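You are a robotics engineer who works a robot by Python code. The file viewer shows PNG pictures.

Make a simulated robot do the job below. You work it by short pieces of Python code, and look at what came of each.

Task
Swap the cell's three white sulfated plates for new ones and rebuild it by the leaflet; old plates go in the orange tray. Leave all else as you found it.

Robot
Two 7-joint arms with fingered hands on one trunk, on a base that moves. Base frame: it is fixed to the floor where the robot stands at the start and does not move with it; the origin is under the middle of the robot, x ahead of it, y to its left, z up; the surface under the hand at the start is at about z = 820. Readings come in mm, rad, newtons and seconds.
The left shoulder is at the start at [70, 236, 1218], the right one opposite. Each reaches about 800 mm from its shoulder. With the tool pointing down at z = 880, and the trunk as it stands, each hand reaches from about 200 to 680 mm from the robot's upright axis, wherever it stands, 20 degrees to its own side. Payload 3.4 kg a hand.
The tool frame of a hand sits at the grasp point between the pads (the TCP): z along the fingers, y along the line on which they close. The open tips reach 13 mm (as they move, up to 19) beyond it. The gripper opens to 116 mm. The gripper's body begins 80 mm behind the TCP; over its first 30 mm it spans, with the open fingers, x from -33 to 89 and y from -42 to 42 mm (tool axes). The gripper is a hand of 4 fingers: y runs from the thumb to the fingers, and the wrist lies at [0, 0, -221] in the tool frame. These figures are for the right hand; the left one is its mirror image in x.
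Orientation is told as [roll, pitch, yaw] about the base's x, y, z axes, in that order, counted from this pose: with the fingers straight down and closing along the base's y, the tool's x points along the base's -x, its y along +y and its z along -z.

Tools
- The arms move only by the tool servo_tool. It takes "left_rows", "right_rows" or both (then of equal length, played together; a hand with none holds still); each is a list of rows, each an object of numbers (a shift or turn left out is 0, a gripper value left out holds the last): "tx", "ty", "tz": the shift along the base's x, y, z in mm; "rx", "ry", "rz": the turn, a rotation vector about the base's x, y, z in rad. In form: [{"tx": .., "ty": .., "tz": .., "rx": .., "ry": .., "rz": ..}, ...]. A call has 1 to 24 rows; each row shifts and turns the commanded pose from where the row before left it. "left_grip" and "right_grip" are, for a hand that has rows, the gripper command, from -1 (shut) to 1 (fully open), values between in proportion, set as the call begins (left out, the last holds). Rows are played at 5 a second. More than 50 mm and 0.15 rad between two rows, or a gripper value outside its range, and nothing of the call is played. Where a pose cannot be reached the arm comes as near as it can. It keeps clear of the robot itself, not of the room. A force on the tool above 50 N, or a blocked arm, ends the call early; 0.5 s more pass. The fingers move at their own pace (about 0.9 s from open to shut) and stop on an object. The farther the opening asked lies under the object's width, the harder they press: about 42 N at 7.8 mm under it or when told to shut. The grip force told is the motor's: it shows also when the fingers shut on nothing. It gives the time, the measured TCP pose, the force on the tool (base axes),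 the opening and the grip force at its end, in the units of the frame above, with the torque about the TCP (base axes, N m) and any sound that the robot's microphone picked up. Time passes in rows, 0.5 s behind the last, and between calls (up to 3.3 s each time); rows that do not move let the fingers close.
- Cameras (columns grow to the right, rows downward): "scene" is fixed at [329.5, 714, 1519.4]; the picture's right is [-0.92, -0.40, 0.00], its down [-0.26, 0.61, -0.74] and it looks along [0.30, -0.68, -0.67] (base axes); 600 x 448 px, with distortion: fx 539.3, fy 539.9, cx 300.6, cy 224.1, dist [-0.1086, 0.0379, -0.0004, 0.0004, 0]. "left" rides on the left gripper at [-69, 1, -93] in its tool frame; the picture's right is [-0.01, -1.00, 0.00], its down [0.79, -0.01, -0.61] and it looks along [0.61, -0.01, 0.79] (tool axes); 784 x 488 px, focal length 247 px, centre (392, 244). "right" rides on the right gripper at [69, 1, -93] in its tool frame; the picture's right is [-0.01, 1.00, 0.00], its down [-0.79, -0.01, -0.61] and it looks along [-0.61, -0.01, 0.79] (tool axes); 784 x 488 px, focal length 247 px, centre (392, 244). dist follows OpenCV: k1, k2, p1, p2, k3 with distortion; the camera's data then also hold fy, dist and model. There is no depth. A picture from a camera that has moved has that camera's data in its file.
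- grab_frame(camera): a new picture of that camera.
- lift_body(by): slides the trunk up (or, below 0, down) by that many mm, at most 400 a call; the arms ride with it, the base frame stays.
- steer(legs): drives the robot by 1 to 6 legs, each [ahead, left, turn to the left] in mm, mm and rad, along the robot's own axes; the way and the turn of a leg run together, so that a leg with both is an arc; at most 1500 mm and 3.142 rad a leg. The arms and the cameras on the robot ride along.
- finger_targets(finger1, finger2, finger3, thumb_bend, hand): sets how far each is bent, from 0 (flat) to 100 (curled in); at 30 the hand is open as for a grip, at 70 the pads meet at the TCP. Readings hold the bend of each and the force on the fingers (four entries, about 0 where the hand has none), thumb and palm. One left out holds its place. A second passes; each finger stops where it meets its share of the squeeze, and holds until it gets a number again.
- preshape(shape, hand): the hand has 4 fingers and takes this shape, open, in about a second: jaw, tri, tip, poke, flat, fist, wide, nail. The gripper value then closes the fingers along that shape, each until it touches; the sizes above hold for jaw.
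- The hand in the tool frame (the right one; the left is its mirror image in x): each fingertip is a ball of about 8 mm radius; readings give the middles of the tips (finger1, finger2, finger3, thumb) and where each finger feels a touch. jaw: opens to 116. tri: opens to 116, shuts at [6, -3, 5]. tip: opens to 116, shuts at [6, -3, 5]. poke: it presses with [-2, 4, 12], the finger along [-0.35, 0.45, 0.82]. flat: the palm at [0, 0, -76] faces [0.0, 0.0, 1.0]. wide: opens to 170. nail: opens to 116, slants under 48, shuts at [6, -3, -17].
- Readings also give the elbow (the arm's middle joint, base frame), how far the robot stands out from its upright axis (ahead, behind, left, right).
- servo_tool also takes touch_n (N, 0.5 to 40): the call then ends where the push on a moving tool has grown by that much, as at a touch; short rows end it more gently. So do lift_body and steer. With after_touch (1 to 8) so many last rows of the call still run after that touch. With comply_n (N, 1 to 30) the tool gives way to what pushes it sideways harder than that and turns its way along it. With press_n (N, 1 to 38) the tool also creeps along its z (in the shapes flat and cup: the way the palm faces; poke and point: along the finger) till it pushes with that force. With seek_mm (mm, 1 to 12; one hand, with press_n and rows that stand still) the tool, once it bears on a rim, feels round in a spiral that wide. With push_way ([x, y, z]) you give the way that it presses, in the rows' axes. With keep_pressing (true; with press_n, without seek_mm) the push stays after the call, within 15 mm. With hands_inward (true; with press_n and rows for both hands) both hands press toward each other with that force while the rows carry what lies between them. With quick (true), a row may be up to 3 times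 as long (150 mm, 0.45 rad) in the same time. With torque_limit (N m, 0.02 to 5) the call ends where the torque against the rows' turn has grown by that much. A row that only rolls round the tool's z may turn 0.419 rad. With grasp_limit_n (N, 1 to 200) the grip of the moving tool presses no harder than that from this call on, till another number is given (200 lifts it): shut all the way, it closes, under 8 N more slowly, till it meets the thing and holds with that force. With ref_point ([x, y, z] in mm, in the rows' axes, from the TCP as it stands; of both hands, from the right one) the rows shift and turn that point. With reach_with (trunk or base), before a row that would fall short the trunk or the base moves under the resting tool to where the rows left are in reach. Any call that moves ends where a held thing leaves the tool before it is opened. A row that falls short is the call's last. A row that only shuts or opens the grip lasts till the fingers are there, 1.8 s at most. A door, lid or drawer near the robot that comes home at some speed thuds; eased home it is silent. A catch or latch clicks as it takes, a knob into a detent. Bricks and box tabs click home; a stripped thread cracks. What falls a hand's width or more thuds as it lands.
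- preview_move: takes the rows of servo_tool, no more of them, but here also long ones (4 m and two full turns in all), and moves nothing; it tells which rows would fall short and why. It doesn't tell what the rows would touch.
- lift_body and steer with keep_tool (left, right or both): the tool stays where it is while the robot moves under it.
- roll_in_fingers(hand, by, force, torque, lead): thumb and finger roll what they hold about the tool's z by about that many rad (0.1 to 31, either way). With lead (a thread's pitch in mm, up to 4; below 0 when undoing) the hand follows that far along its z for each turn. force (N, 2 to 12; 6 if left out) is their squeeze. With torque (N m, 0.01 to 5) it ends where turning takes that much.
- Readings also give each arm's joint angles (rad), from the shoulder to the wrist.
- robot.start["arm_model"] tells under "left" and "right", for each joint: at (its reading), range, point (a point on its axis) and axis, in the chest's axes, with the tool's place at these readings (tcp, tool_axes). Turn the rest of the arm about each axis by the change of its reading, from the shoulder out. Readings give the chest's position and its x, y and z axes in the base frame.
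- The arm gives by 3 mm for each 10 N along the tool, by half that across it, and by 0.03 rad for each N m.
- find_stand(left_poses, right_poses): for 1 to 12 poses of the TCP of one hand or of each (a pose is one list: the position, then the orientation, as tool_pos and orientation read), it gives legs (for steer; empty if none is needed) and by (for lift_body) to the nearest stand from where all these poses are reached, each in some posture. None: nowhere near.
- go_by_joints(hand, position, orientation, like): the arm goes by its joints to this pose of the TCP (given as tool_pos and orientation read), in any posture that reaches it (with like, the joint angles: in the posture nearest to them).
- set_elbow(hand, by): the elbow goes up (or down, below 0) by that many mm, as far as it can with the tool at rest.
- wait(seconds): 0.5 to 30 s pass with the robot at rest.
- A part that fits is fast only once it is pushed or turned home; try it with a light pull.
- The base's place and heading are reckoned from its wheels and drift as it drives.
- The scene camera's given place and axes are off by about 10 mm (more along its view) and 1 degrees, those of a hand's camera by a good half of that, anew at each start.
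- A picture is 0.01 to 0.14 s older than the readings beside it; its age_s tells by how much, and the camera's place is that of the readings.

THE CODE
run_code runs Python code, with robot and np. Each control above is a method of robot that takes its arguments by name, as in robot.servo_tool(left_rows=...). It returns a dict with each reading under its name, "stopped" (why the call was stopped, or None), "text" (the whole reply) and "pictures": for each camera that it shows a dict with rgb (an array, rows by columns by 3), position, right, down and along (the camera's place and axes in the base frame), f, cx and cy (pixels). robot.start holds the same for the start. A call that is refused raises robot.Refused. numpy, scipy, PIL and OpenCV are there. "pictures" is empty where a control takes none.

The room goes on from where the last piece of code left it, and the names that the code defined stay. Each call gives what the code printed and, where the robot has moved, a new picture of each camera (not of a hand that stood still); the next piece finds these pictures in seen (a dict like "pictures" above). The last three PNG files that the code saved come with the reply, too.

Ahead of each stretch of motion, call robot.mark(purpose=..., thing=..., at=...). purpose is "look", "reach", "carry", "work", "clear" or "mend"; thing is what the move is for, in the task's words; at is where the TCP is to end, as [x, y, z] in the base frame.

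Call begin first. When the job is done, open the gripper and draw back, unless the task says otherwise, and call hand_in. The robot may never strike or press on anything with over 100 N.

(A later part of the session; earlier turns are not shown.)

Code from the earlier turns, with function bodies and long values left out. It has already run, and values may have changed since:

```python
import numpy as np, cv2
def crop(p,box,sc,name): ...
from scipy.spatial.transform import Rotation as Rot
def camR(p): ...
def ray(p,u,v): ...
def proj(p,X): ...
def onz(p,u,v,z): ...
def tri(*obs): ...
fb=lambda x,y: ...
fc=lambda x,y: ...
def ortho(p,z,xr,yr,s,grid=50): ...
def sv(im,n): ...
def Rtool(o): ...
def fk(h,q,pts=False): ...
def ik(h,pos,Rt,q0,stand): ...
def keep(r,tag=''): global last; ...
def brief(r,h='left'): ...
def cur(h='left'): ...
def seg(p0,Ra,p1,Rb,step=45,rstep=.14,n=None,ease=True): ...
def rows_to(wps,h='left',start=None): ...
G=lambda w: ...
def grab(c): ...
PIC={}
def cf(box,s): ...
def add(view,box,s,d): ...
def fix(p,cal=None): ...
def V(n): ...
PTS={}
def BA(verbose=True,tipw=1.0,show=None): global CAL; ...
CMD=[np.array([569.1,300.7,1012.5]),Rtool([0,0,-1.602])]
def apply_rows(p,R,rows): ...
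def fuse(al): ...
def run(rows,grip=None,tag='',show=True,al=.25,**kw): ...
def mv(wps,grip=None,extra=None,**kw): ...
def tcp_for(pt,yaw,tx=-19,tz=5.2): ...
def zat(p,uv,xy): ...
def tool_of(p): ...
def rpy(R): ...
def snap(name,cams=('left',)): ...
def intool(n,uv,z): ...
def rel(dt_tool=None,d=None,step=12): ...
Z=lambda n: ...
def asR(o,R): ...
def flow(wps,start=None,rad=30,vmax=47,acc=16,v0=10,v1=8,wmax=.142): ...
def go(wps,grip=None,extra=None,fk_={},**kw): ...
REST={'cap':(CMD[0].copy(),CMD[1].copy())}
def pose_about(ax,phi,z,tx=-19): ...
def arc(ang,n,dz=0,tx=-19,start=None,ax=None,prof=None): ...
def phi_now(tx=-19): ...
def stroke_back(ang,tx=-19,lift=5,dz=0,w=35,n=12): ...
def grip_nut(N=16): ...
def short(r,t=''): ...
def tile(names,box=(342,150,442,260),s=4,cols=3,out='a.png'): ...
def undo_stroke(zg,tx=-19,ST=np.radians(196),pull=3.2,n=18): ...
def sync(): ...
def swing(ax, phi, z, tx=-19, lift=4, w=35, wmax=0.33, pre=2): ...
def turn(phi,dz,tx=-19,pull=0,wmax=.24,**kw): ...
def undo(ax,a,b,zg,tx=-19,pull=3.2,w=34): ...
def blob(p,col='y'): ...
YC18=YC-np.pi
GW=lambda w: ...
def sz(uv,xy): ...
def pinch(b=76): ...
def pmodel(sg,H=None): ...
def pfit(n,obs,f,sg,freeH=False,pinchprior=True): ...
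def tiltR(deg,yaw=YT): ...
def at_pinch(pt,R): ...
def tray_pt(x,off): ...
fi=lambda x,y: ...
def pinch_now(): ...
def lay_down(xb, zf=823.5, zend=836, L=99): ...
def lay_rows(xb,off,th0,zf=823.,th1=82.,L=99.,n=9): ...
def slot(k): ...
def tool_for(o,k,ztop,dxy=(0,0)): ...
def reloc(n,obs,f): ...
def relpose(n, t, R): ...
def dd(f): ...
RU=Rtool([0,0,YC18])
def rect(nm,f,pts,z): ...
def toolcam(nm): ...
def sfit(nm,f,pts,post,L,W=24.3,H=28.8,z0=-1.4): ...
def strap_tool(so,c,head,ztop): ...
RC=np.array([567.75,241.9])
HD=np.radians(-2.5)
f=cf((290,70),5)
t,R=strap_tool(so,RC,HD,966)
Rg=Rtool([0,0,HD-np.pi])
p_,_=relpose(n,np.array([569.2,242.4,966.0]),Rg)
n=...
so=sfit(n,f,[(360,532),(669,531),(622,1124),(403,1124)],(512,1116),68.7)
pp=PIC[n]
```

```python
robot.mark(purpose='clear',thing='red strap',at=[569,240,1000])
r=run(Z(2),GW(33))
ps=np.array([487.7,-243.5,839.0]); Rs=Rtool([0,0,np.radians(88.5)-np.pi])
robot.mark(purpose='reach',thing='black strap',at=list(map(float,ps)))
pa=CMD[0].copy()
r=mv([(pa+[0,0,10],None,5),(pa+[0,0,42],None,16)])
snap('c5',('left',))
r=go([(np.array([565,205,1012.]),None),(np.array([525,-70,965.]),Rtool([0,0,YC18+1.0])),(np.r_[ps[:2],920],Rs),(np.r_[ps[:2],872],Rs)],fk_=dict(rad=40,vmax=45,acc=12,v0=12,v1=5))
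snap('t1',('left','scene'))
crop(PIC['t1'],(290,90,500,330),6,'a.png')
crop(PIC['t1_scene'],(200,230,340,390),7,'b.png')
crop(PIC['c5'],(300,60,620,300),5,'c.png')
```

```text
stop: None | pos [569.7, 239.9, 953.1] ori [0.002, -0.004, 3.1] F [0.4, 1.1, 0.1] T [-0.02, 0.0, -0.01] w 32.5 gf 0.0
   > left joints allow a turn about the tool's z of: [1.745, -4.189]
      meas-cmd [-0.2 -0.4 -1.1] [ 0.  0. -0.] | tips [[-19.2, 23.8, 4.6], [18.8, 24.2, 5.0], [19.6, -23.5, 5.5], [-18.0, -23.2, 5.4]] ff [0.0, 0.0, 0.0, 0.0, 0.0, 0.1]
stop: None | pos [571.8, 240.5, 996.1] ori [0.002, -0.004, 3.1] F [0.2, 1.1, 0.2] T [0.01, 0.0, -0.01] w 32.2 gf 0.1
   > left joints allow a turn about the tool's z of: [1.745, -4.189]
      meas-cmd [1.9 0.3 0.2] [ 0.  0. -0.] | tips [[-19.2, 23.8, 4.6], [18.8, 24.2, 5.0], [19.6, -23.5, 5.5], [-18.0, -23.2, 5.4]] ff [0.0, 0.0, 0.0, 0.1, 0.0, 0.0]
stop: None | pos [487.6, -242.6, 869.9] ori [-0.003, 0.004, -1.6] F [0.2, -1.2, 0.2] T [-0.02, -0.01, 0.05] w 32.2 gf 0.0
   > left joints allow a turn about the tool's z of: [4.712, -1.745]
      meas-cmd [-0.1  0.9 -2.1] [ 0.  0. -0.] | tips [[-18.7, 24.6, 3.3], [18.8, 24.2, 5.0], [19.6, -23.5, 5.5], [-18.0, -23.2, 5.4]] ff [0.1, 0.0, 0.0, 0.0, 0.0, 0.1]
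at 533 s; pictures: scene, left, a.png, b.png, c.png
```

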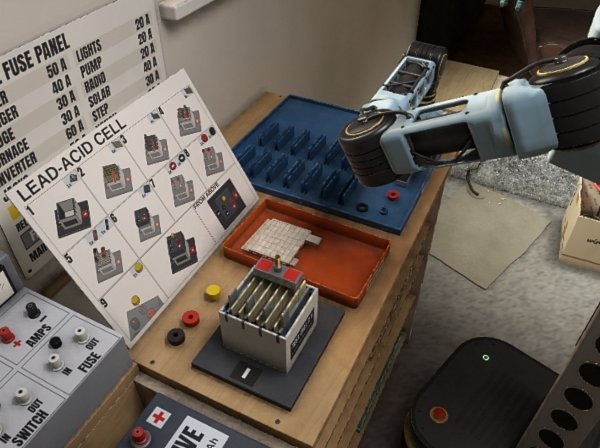

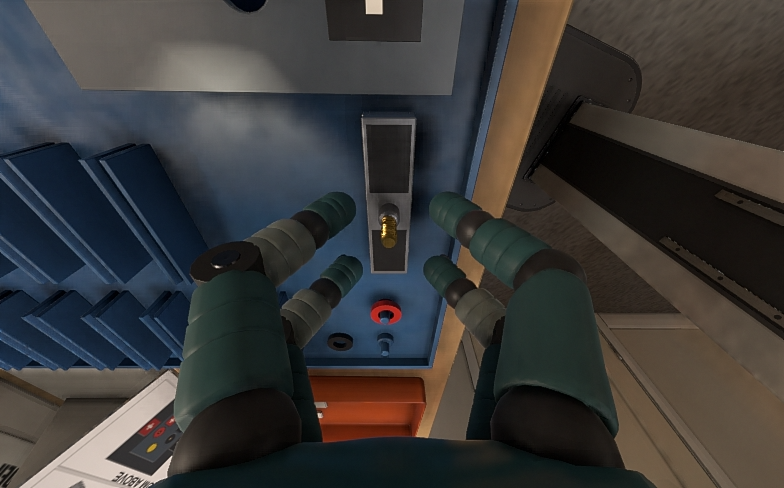

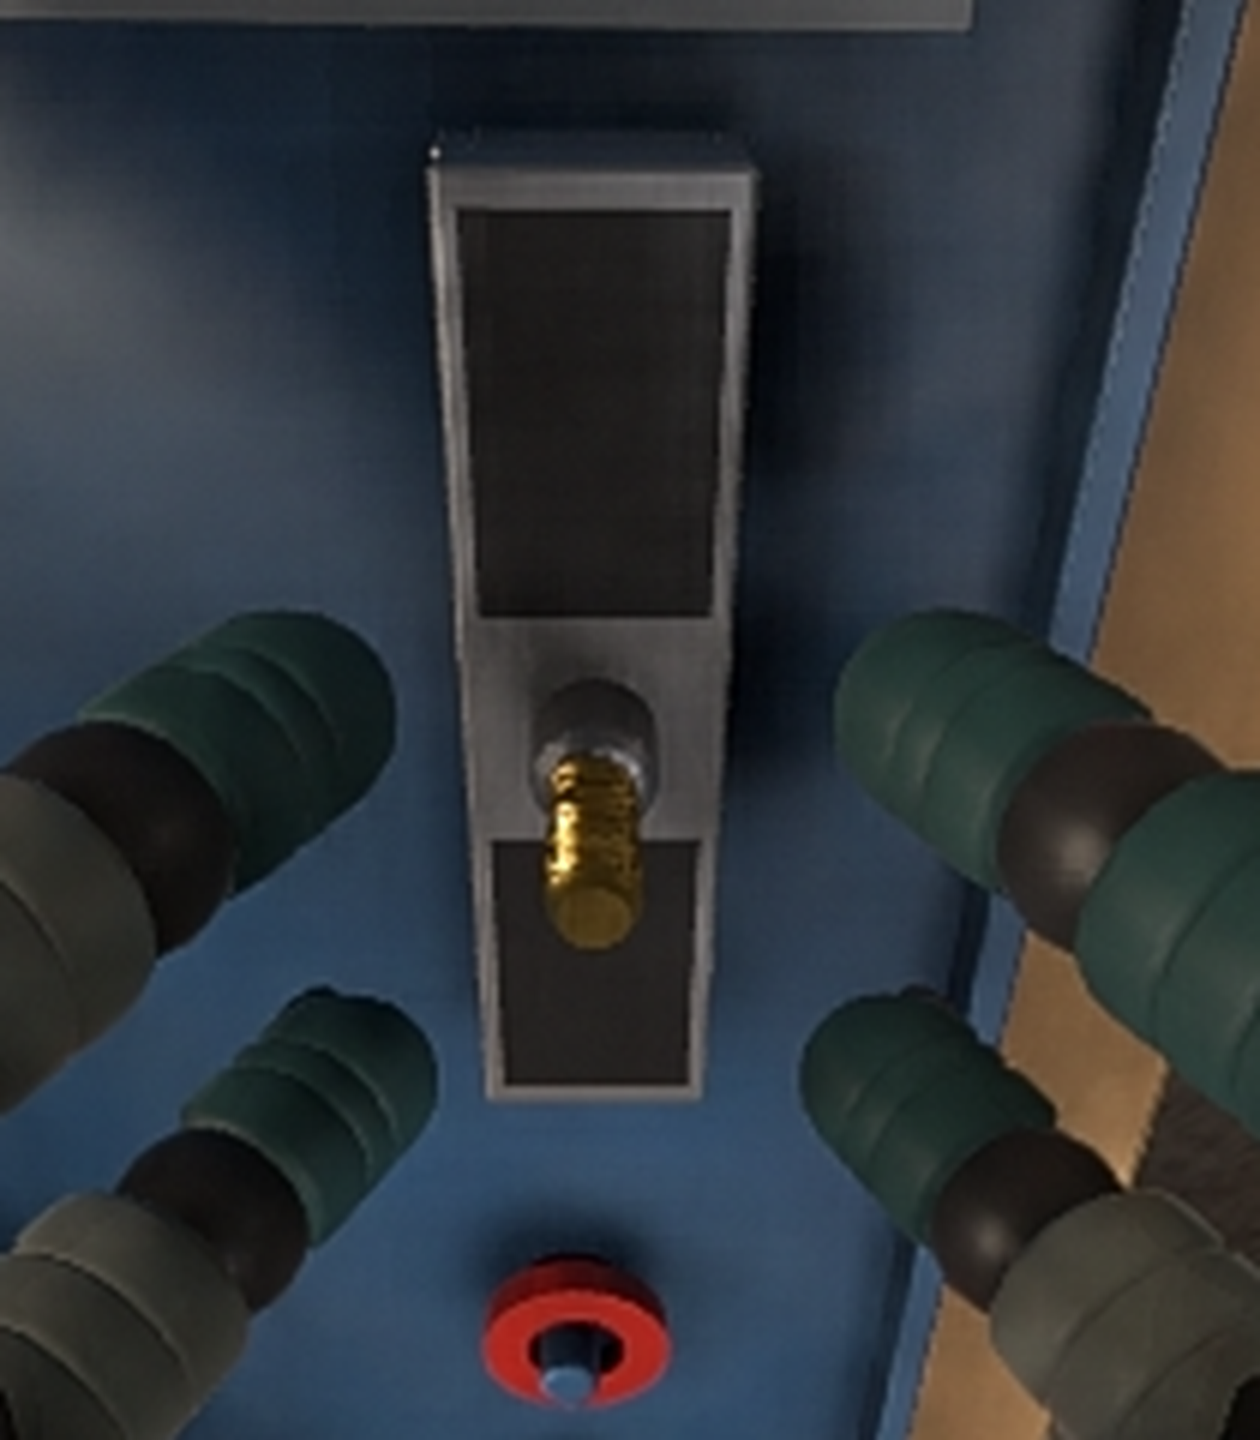

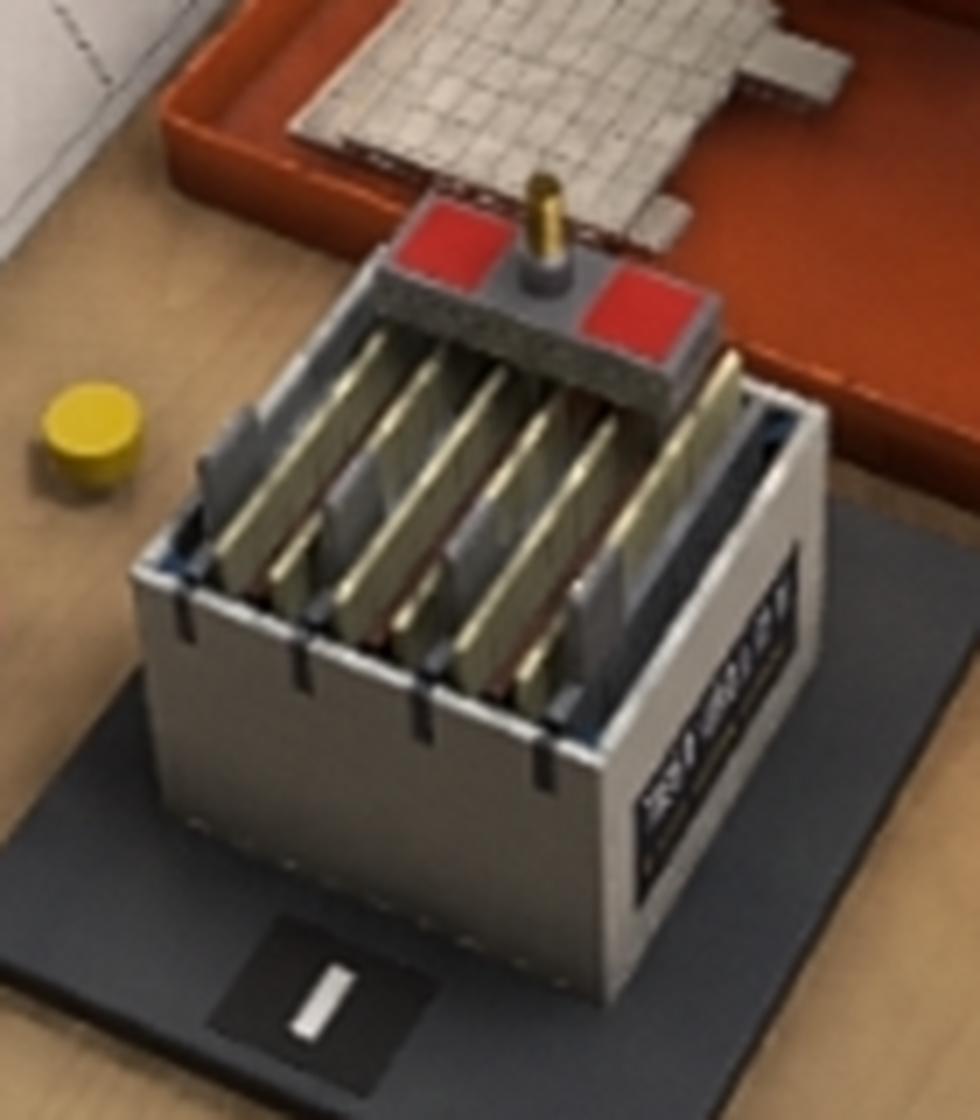

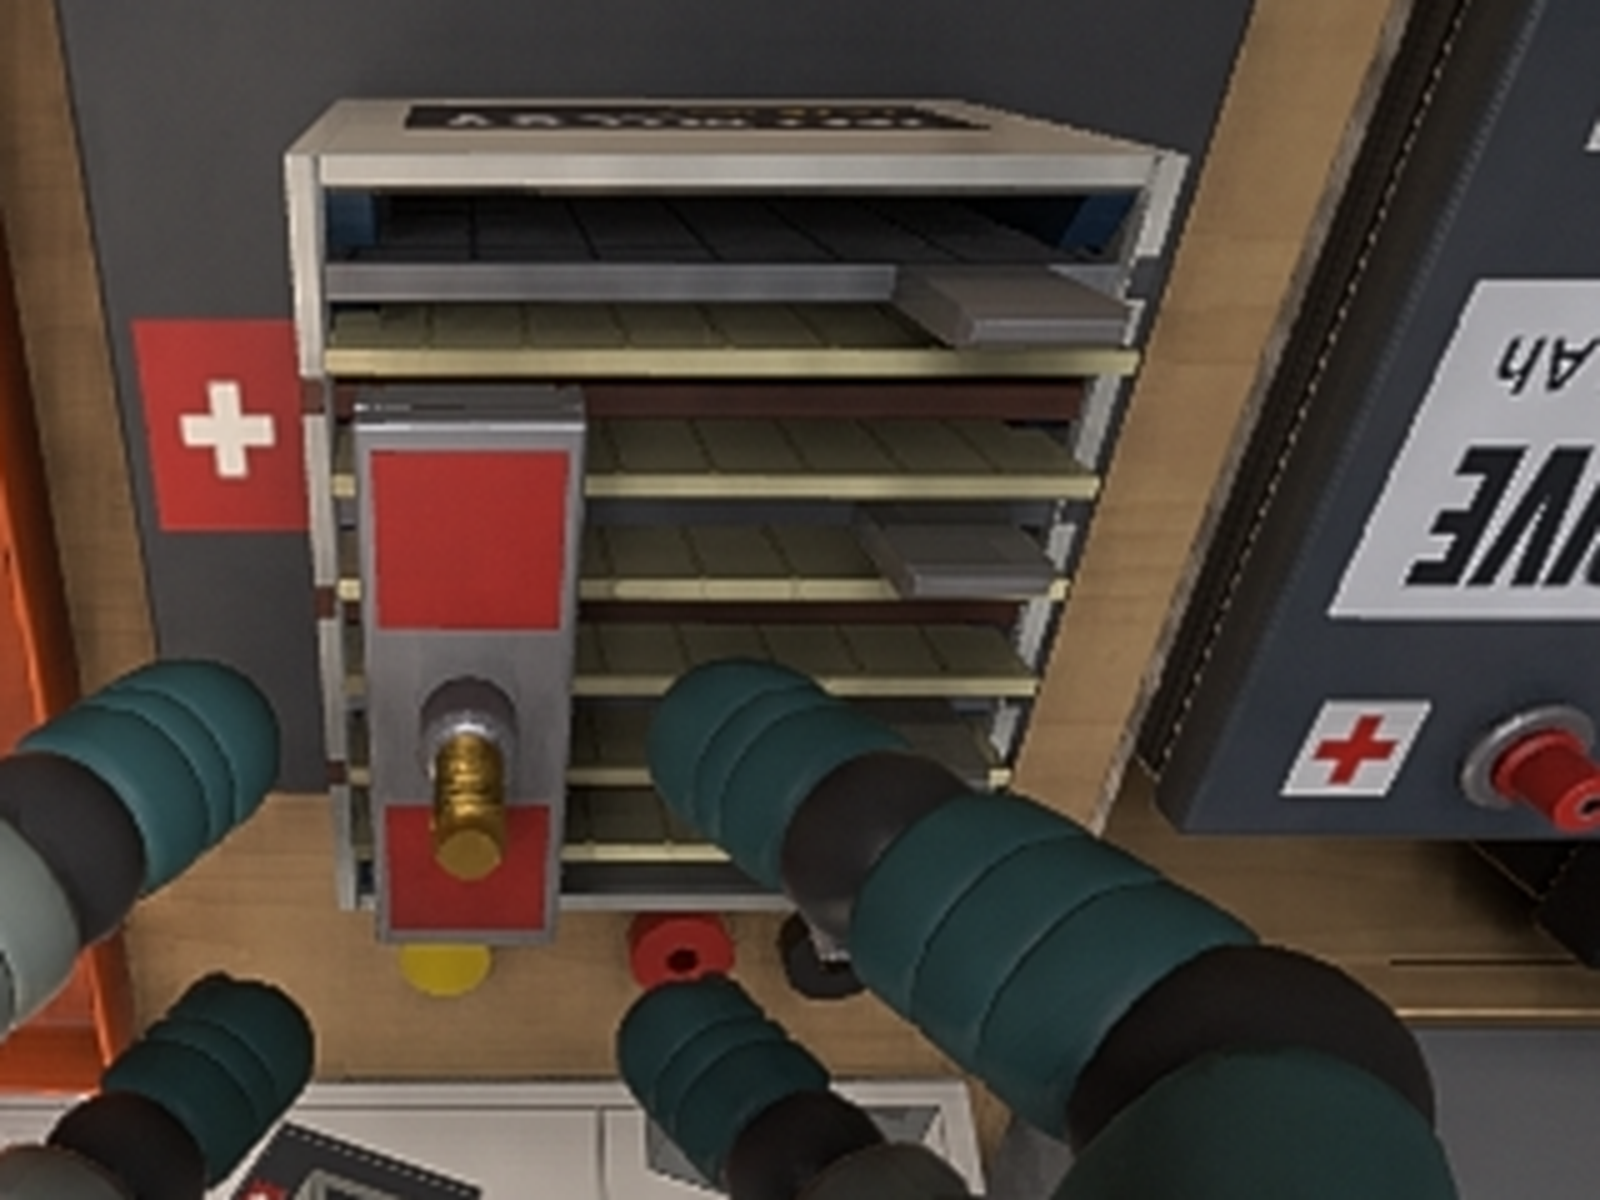

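```python
f=cf((290,90),6)
for z in (838,839,840): c,a=rect('t1',f,[(427,168),(760,173),(703,1103),(487,1103)],z)
pt=intool('t1',f(593,917),868); print(pt, PIC['t1']['tp'])
c,a=rect('t1',f,[(427,168),(760,173),(703,1103),(487,1103)],839)
Rs=Rtool([0,0,a-np.pi])
tg=np.r_[c[:2],839.2]
r=mv([(tg+[0,0,14],Rs,10),(tg,Rs,5)],touch_n=4)
r=run(Z(7),-1,grasp_limit_n=20)
snap('t1g',('left',))
crop(PIC['t1g'],(310,100,480,340),6,'a.png')
```

```text
centre [ 489.13 -242.55  838.  ] tool [-0.69  2.41 32.76] L 98.8 W 25.3 dir 88.07
centre [ 489.1  -243.14  839.  ] tool [-1.27  2.4  31.75] L 98.0 W 25.1 dir 88.07
centre [ 489.08 -243.72  840.  ] tool [-1.86  2.39 30.75] L 97.2 W 24.9 dir 88.07
(array([ 489.07, -243.42,  868.  ]), array([-1.49,  2.26,  2.75])) [ 486.86 -241.87  870.77]
centre [ 489.1  -243.14  839.  ] tool [-1.27  2.4  31.75] L 98.0 W 25.1 dir 88.07
stop: None | pos [488.7, -242.1, 839.9] ori [-0.003, -0.005, -1.609] F [0.1, 1.7, 1.4] T [-0.01, 0.03, 0.02] w 32.6 gf 0.0
   > left joints allow a turn about the tool's z of: [4.712, -2.094]
      meas-cmd [-0.4  1.   0.7] [-0.01  0.   -0.01] | tips [[-18.7, 24.6, 3.3], [18.8, 24.2, 5.0], [19.6, -23.5, 5.5], [-18.0, -23.2, 5.4]] ff [0.0, 0.1, 0.1, 0.1, 1.9, 0.0]
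stop: None | pos [488.7, -242.2, 839.4] ori [-0.002, -0.001, -1.608] F [-0.9, -0.3, -0.4] T [0.05, -0.02, 0.0] w 21.7 gf 20.4
   > left joints allow a turn about the tool's z of: [4.712, -2.094]
      meas-cmd [-0.3  0.7  0. ] [ 0.  0. -0.] | tips [[-19.5, 19.1, 4.0], [18.9, 18.5, 4.0], [19.5, -17.3, 3.5], [-18.1, -16.6, 5.0]] ff [19.0, 18.3, 17.7, 0.0, 18.7, 0.1]
at 536 s; pictures: scene, left, a.png
```

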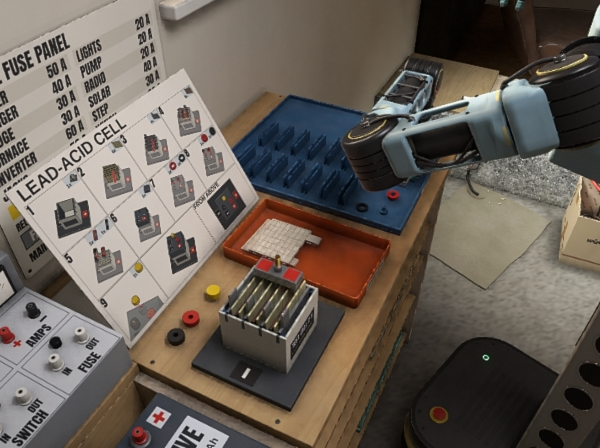

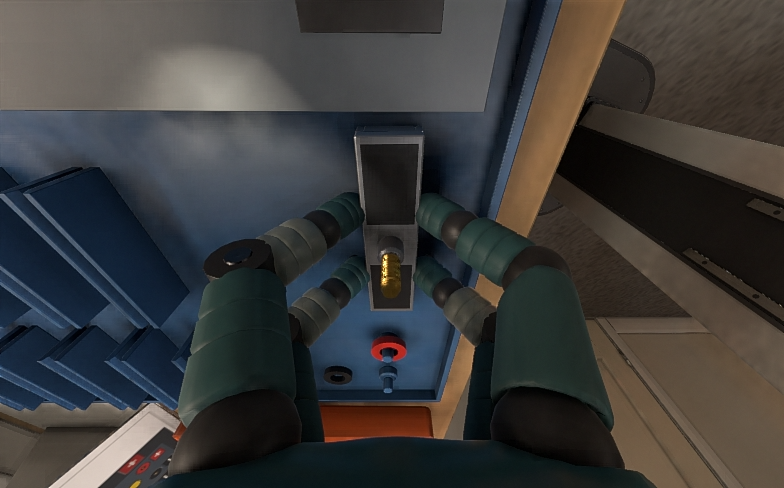

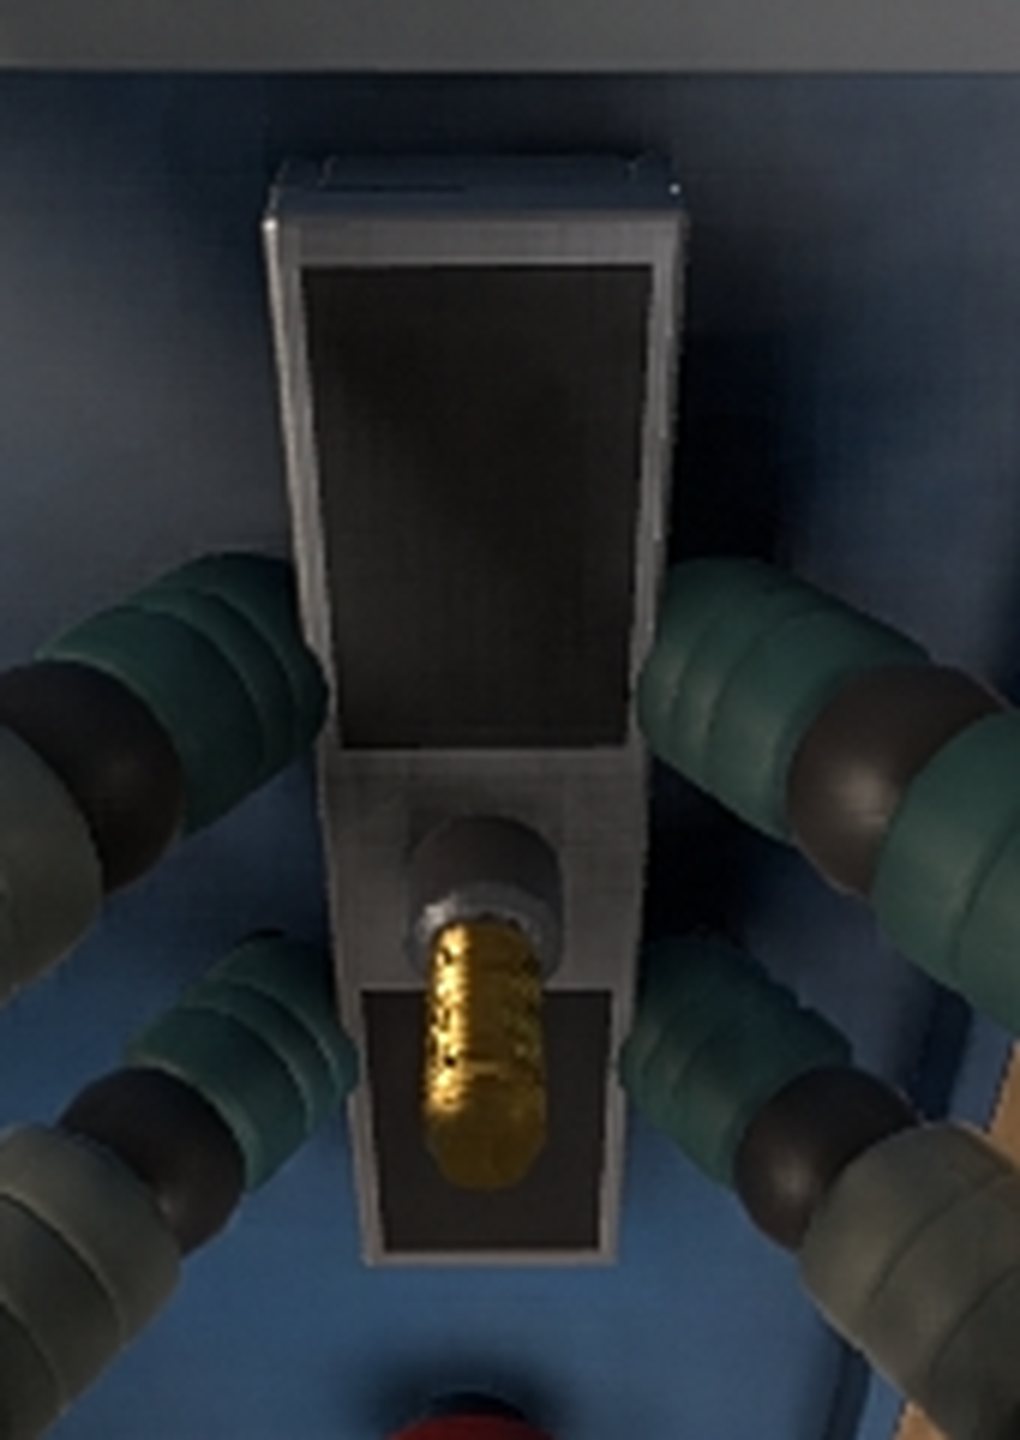

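```python
f=cf((310,100),6)
so=sfit('t1g',f,[(262,218),(689,213),(618,1266),(365,1266)],(485,1150),96.8,W=24.5,z0=0)
so=(so[0],Rot.from_rotvec([0,0,Rot.from_matrix(so[1]).as_rotvec()[2]]).as_matrix())
BC=np.array([569.5,301.8]); HD=np.radians(-2.35)
t,R=strap_tool(so,BC,HD,966); print(t,rpy(R))
robot.mark(purpose='carry',thing='black strap (onto the negative lugs)',at=[float(t[0]),float(t[1]),953.5])
pa=CMD[0].copy()
r=go([(pa+[0,0,75],None),(np.array([530,-40,1000.]),Rtool([0,0,YC18+0.85])),(np.array([t[0],200,1024.]),R),(np.array([t[0],t[1],1022.]),R),(t+[0,0,18],R),(t,R)],fk_=dict(rad=18,vmax=42,acc=9,v0=6,v1=4))
snap('t1s',('left','scene'))
crop(PIC['t1s'],(180,70,480,330),5,'a.png')
crop(PIC['t1s_scene'],(200,200,340,380),6,'b.png')
```

```text
strap in tool [-2.27  1.24 -0.33] rot [-0.07  0.44 -0.64] res 0.63
[571.84 302.92 965.67] [0.   0.   3.09]
stop: None | pos [570.6, 304.2, 964.3] ori [0.001, 0.004, 3.087] F [0.6, -0.1, -3.3] T [0.03, -0.04, -0.01] w 21.7 gf 19.5
   > left joints allow a turn about the tool's z of: [1.571, -4.363]
      meas-cmd [-1.2  1.3 -1.4] [-0. -0. -0.] | tips [[-19.5, 19.1, 4.0], [18.9, 18.5, 4.0], [19.5, -17.3, 3.5], [-18.1, -16.6, 5.0]] ff [17.9, 17.2, 16.4, 0.0, 18.5, 0.0]
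at 542 s; pictures: scene, left, a.png, b.png
```

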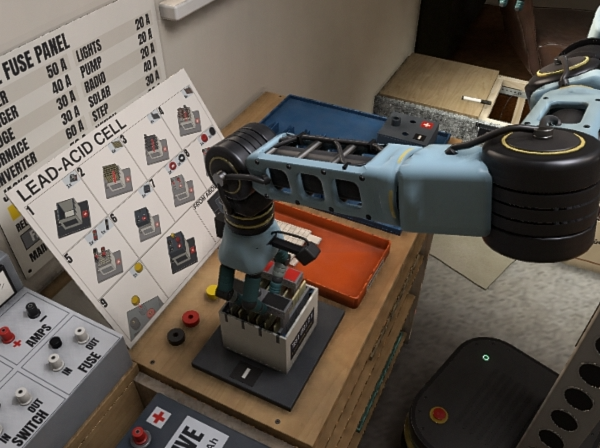

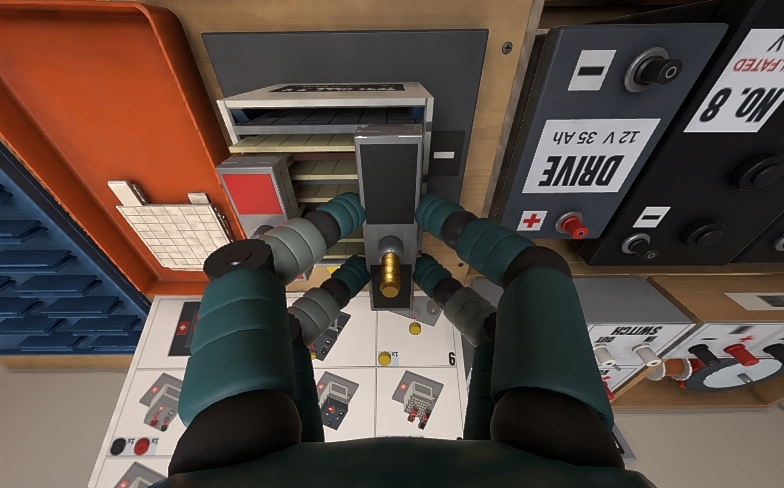

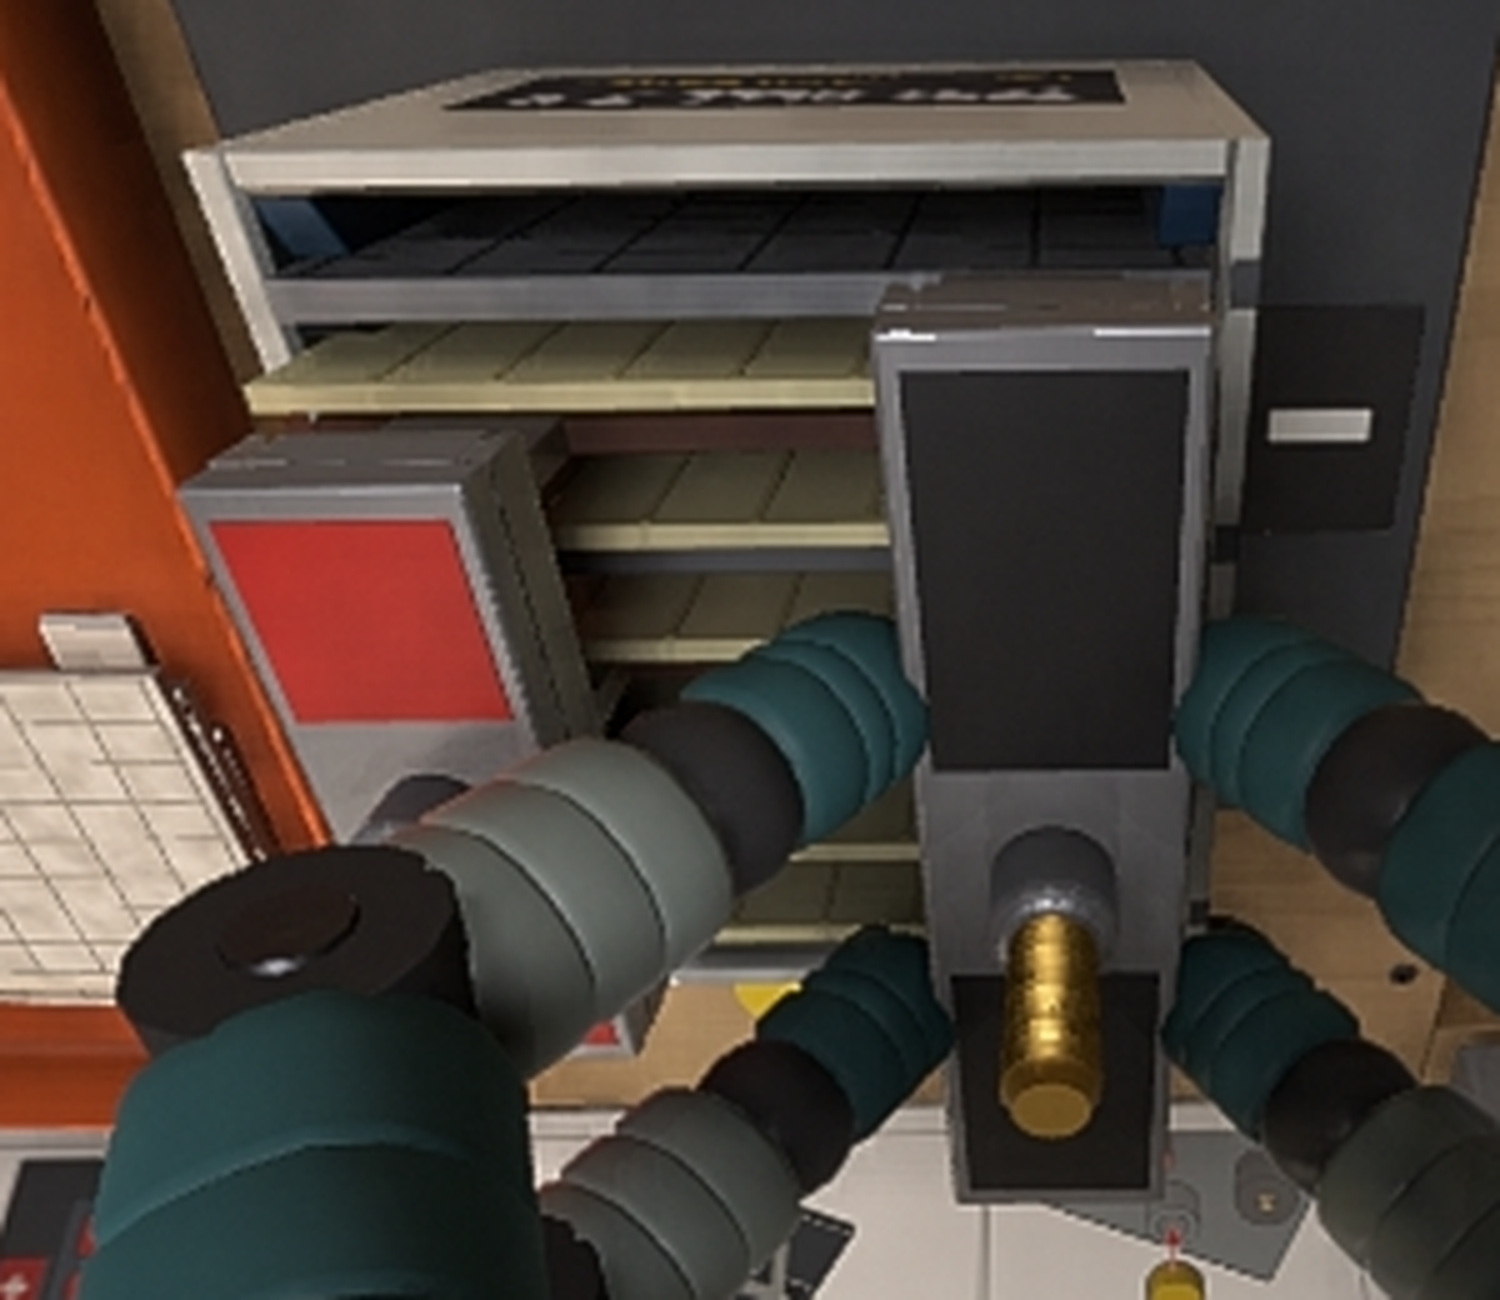

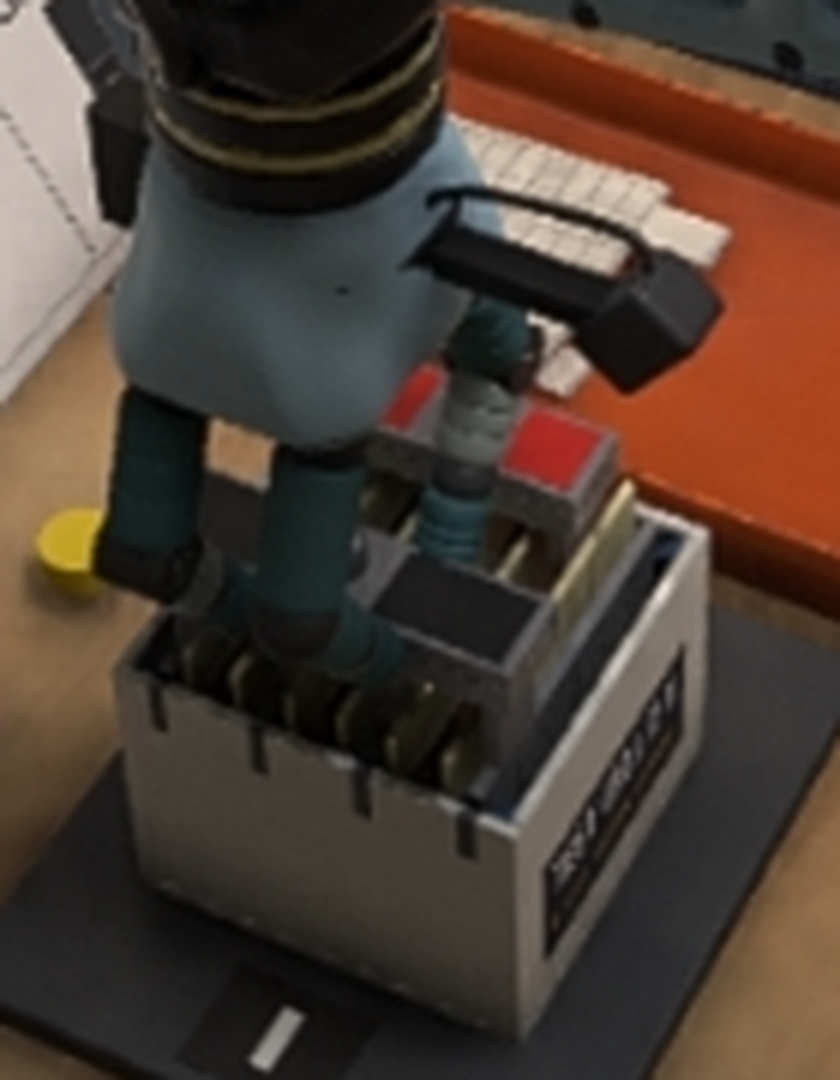

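```python
f=cf((180,70),5)
n=reloc('t1s',dict(case_fr=(181,152),case_fl=(1272,137),s1r=(247,402),minus=(1320,425),screw2=(0,0)) if False else dict(case_fr=(181,152),case_fl=(1272,137),s1r=(247,402)),f)
so=sfit(n,f,[(872,332),(1213,328),(1163,1202),(957,1202)],(1050,1108),96.8,W=24.5,z0=0)
so=(so[0],Rot.from_rotvec([0,0,Rot.from_matrix(so[1]).as_rotvec()[2]]).as_matrix())
t,R=strap_tool(so,BC,HD,964)
print(PIC[n]['tp'],PIC['t1s']['tp'],t-PIC[n]['tp'],np.degrees(Rot.from_matrix(R@PIC[n]['tR'].T).as_rotvec()))
p_,R_=relpose(n,t,R)
assert np.linalg.norm(p_[:2]-CMD[0][:2])<4
r=mv([(np.r_[p_[:2],962.5],R_,2),(np.r_[p_[:2],950],R_,2)],touch_n=6)
snap('t1w',('left','scene'))
crop(PIC['t1w'],(150,70,480,330),5,'a.png')
crop(PIC['t1w_scene'],(200,200,340,380),6,'b.png')
```

```text
reloc [ 0.34  0.   -1.79] [ 0.09 -0.09 -0.02] res 0.9
 strap in tool [-1.99  1.37  0.28] rot [ 0.29  0.49 -0.83] res 0.59
[570.91 304.8  964.78] [570.57 304.8  966.57] [ 0.65 -1.75 -0.5 ] [-0.    0.23 -0.04]
stop: stopped in row 9 (left hand): the force on the tool changed by as much as was asked; the commanded pose now lies on the row's line, as far along as the tool got | pos [573.2, 301.7, 953.8] ori [0.005, -0.007, 3.088] F [-0.7, 2.0, 0.2] T [0.04, 0.0, 0.0] w 21.7 gf 20.3
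   > left joints allow a turn about the tool's z of: [1.571, -4.363]
   > stopped in row 9 (left hand): the force on the tool changed by as much as was asked; the commanded pose now lies on the row's line, as far along as the tool got
      meas-cmd [1.  0.2 3.8] [-0.  0. -0.] | tips [[-19.3, 18.3, 3.9], [18.9, 18.5, 4.0], [19.5, -17.3, 3.5], [-18.1, -16.6, 5.0]] ff [18.1, 17.7, 18.2, 0.1, 18.8, 0.1]
at 544 s; pictures: scene, left, a.png, b.png
```

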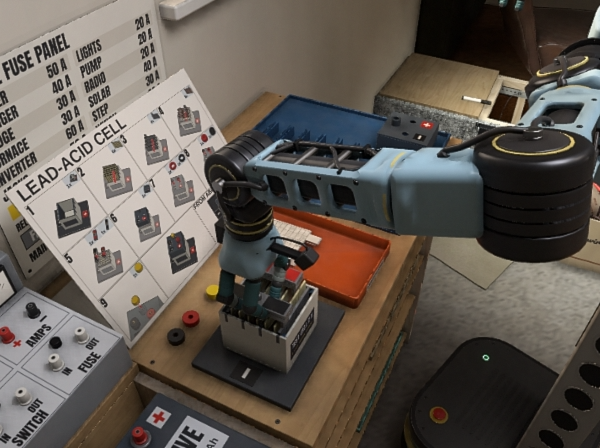

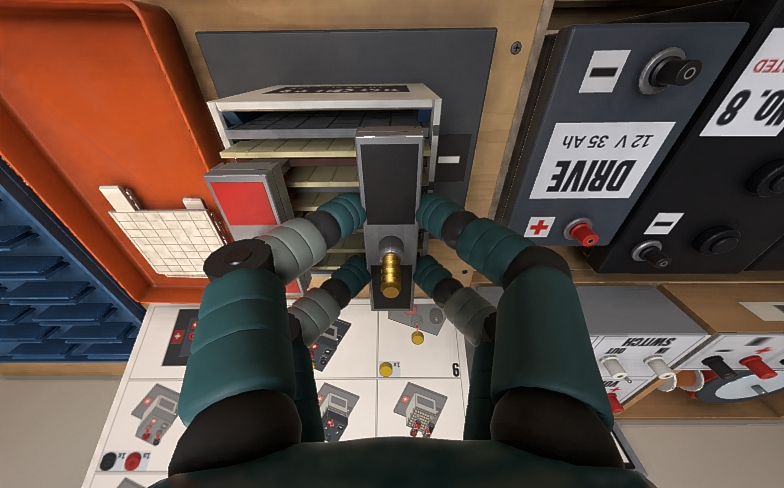

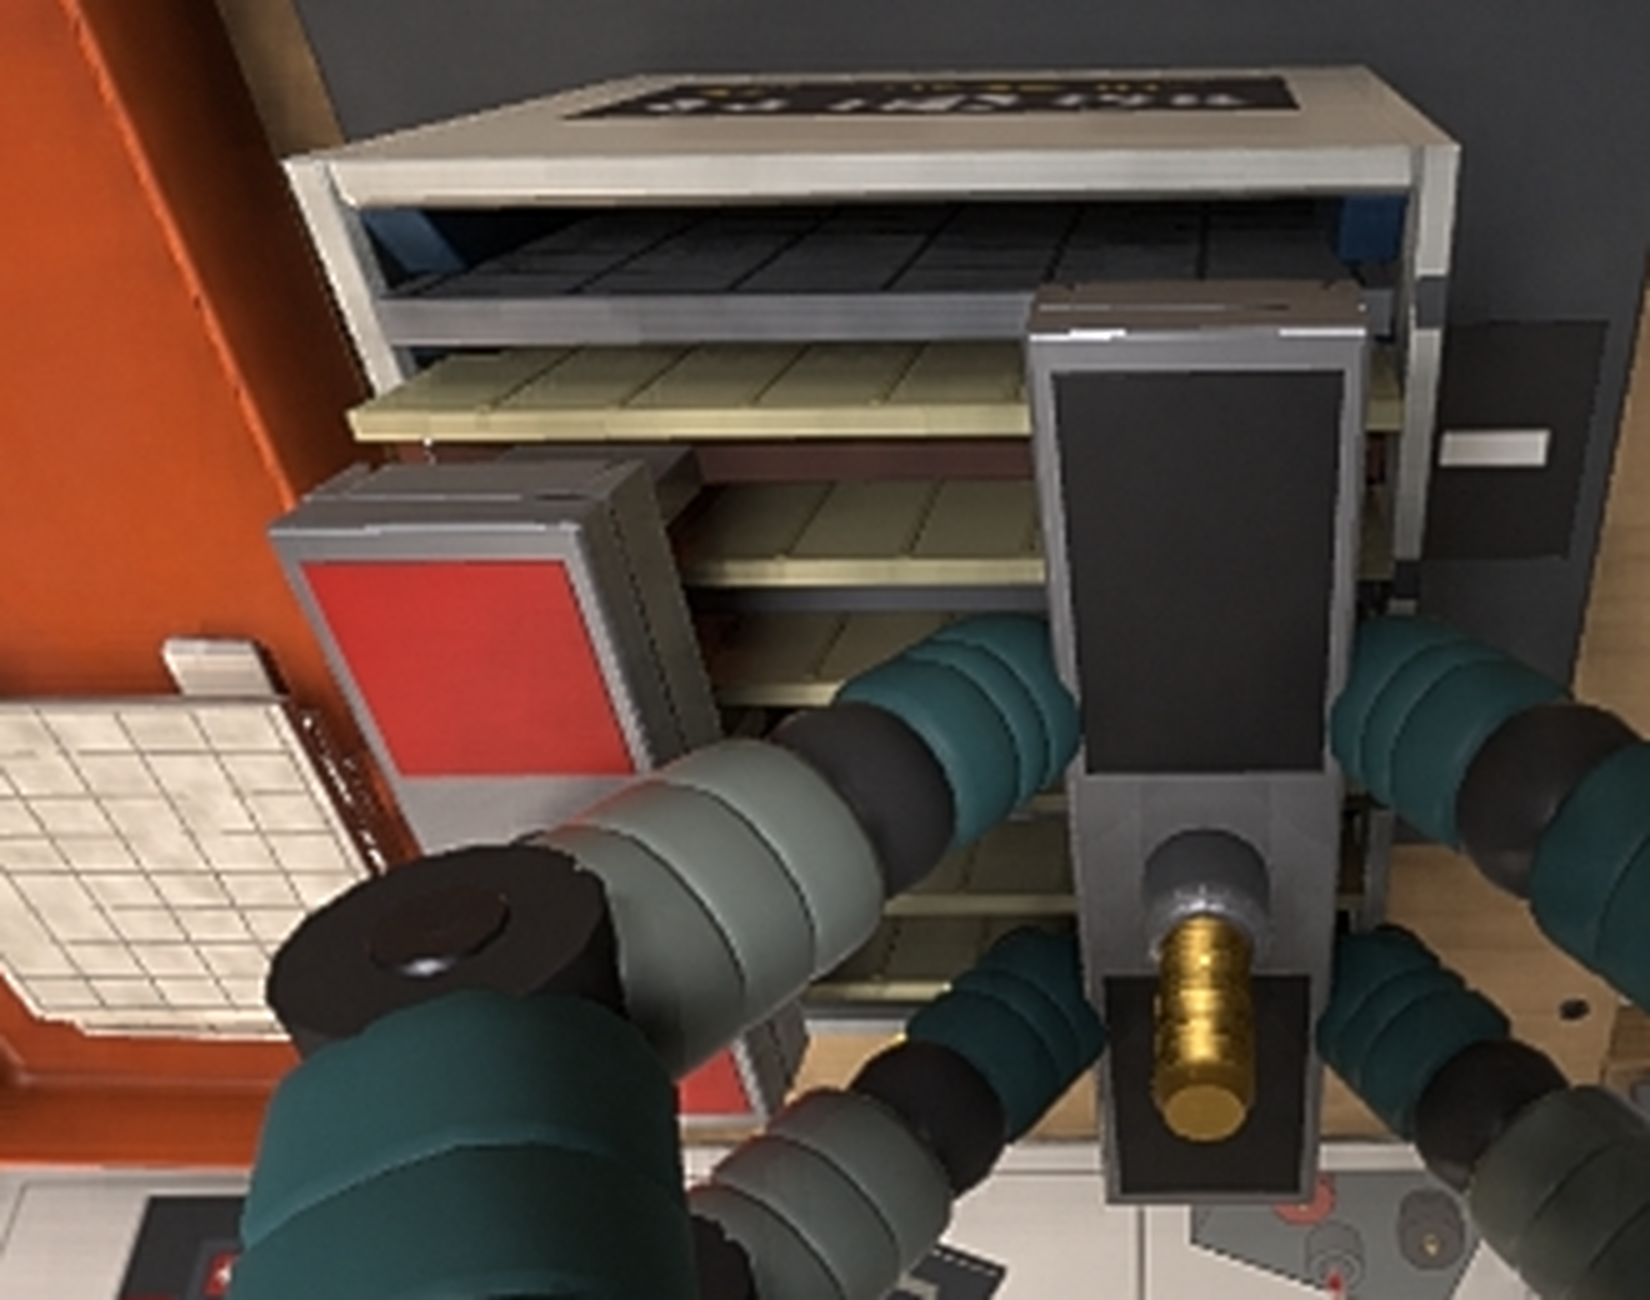

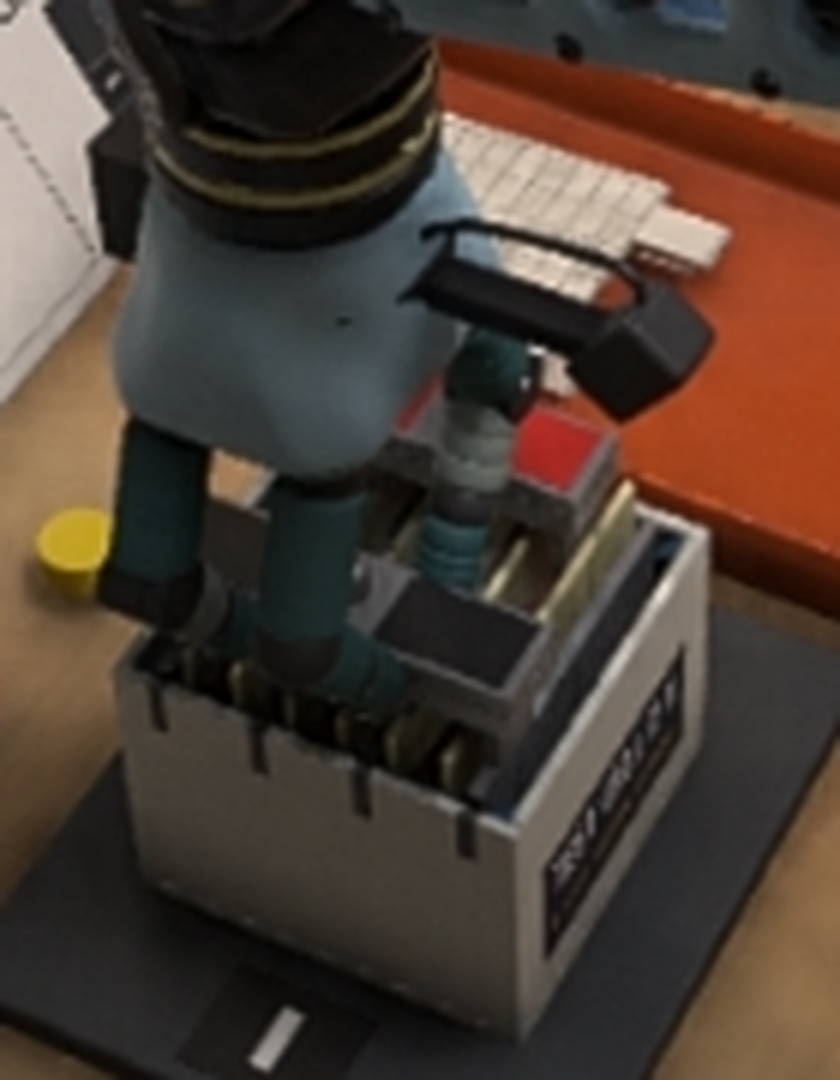

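```python
robot.mark(purpose='clear',thing='black strap',at=[573,302,1005])
r=run(Z(2),GW(32))
pl,Rl=REST['lid']
robot.mark(purpose='reach',thing='lid',at=list(map(float,pl)))
pa=CMD[0].copy()
r=mv([(pa+[0,0,10],None,5),(pa+[0,0,52],None,18)])
snap('c6',('left',))
r=go([(np.array([568,255,1020.]),None),(np.array([535,-250,985.]),RU),(np.r_[pl[:2],960],RU),(np.r_[pl[:2],912],RU)],GW(132),fk_=dict(rad=40,vmax=47,acc=12,v0=12,v1=5))
snap('L1',('left','scene'))
crop(PIC['L1'],(180,60,600,380),4,'a.png')
crop(PIC['L1_scene'],(200,230,340,390),7,'b.png')
crop(PIC['c6'],(180,60,500,300),5,'c.png')
```

```text
stop: None | pos [572.7, 301.9, 953.6] ori [0.007, -0.005, 3.088] F [0.9, -0.7, -0.2] T [0.03, 0.02, 0.03] w 33.2 gf 0.1
   > left joints allow a turn about the tool's z of: [1.571, -4.363]
      meas-cmd [-0.5  0.2 -0.2] [-0. -0.  0.] | tips [[-19.0, 24.4, 3.3], [19.3, 22.6, 3.5], [18.7, -23.9, 3.6], [-18.2, -24.1, 3.6]] ff [0.0, 0.0, 0.0, 0.0, 0.0, 0.1]
stop: None | pos [572.5, 301.8, 1004.4] ori [0.007, -0.005, 3.088] F [0.3, -0.6, 0.5] T [0.03, -0.01, 0.02] w 33.9 gf 0.1
   > left joints allow a turn about the tool's z of: [1.571, -4.363]
      meas-cmd [-0.6  0.1 -1.4] [-0. -0.  0.] | tips [[-19.0, 24.4, 3.3], [18.9, 24.9, 4.0], [18.7, -23.9, 3.6], [-18.2, -24.1, 3.6]] ff [0.0, 0.1, 0.0, 0.1, 0.0, 0.0]
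stop: None | pos [522.1, -361.7, 910.9] ori [0.0, 0.001, 3.099] F [0.3, -0.1, -0.3] T [0.01, 0.0, 0.04] w 133.4 gf 0.0
   > left joints allow a turn about the tool's z of: [2.793, -3.316]
      meas-cmd [ 0.5  1.5 -1.1] [-0. -0. -0.] | tips [[-18.4, 74.2, 0.0], [18.9, 73.6, 0.6], [19.3, -73.3, 0.4], [-18.5, -74.0, -0.6]] ff [0.0, 0.0, 0.0, 0.0, 0.0, 0.0]
at 552 s; pictures: scene, left, a.png, b.png, c.png
```

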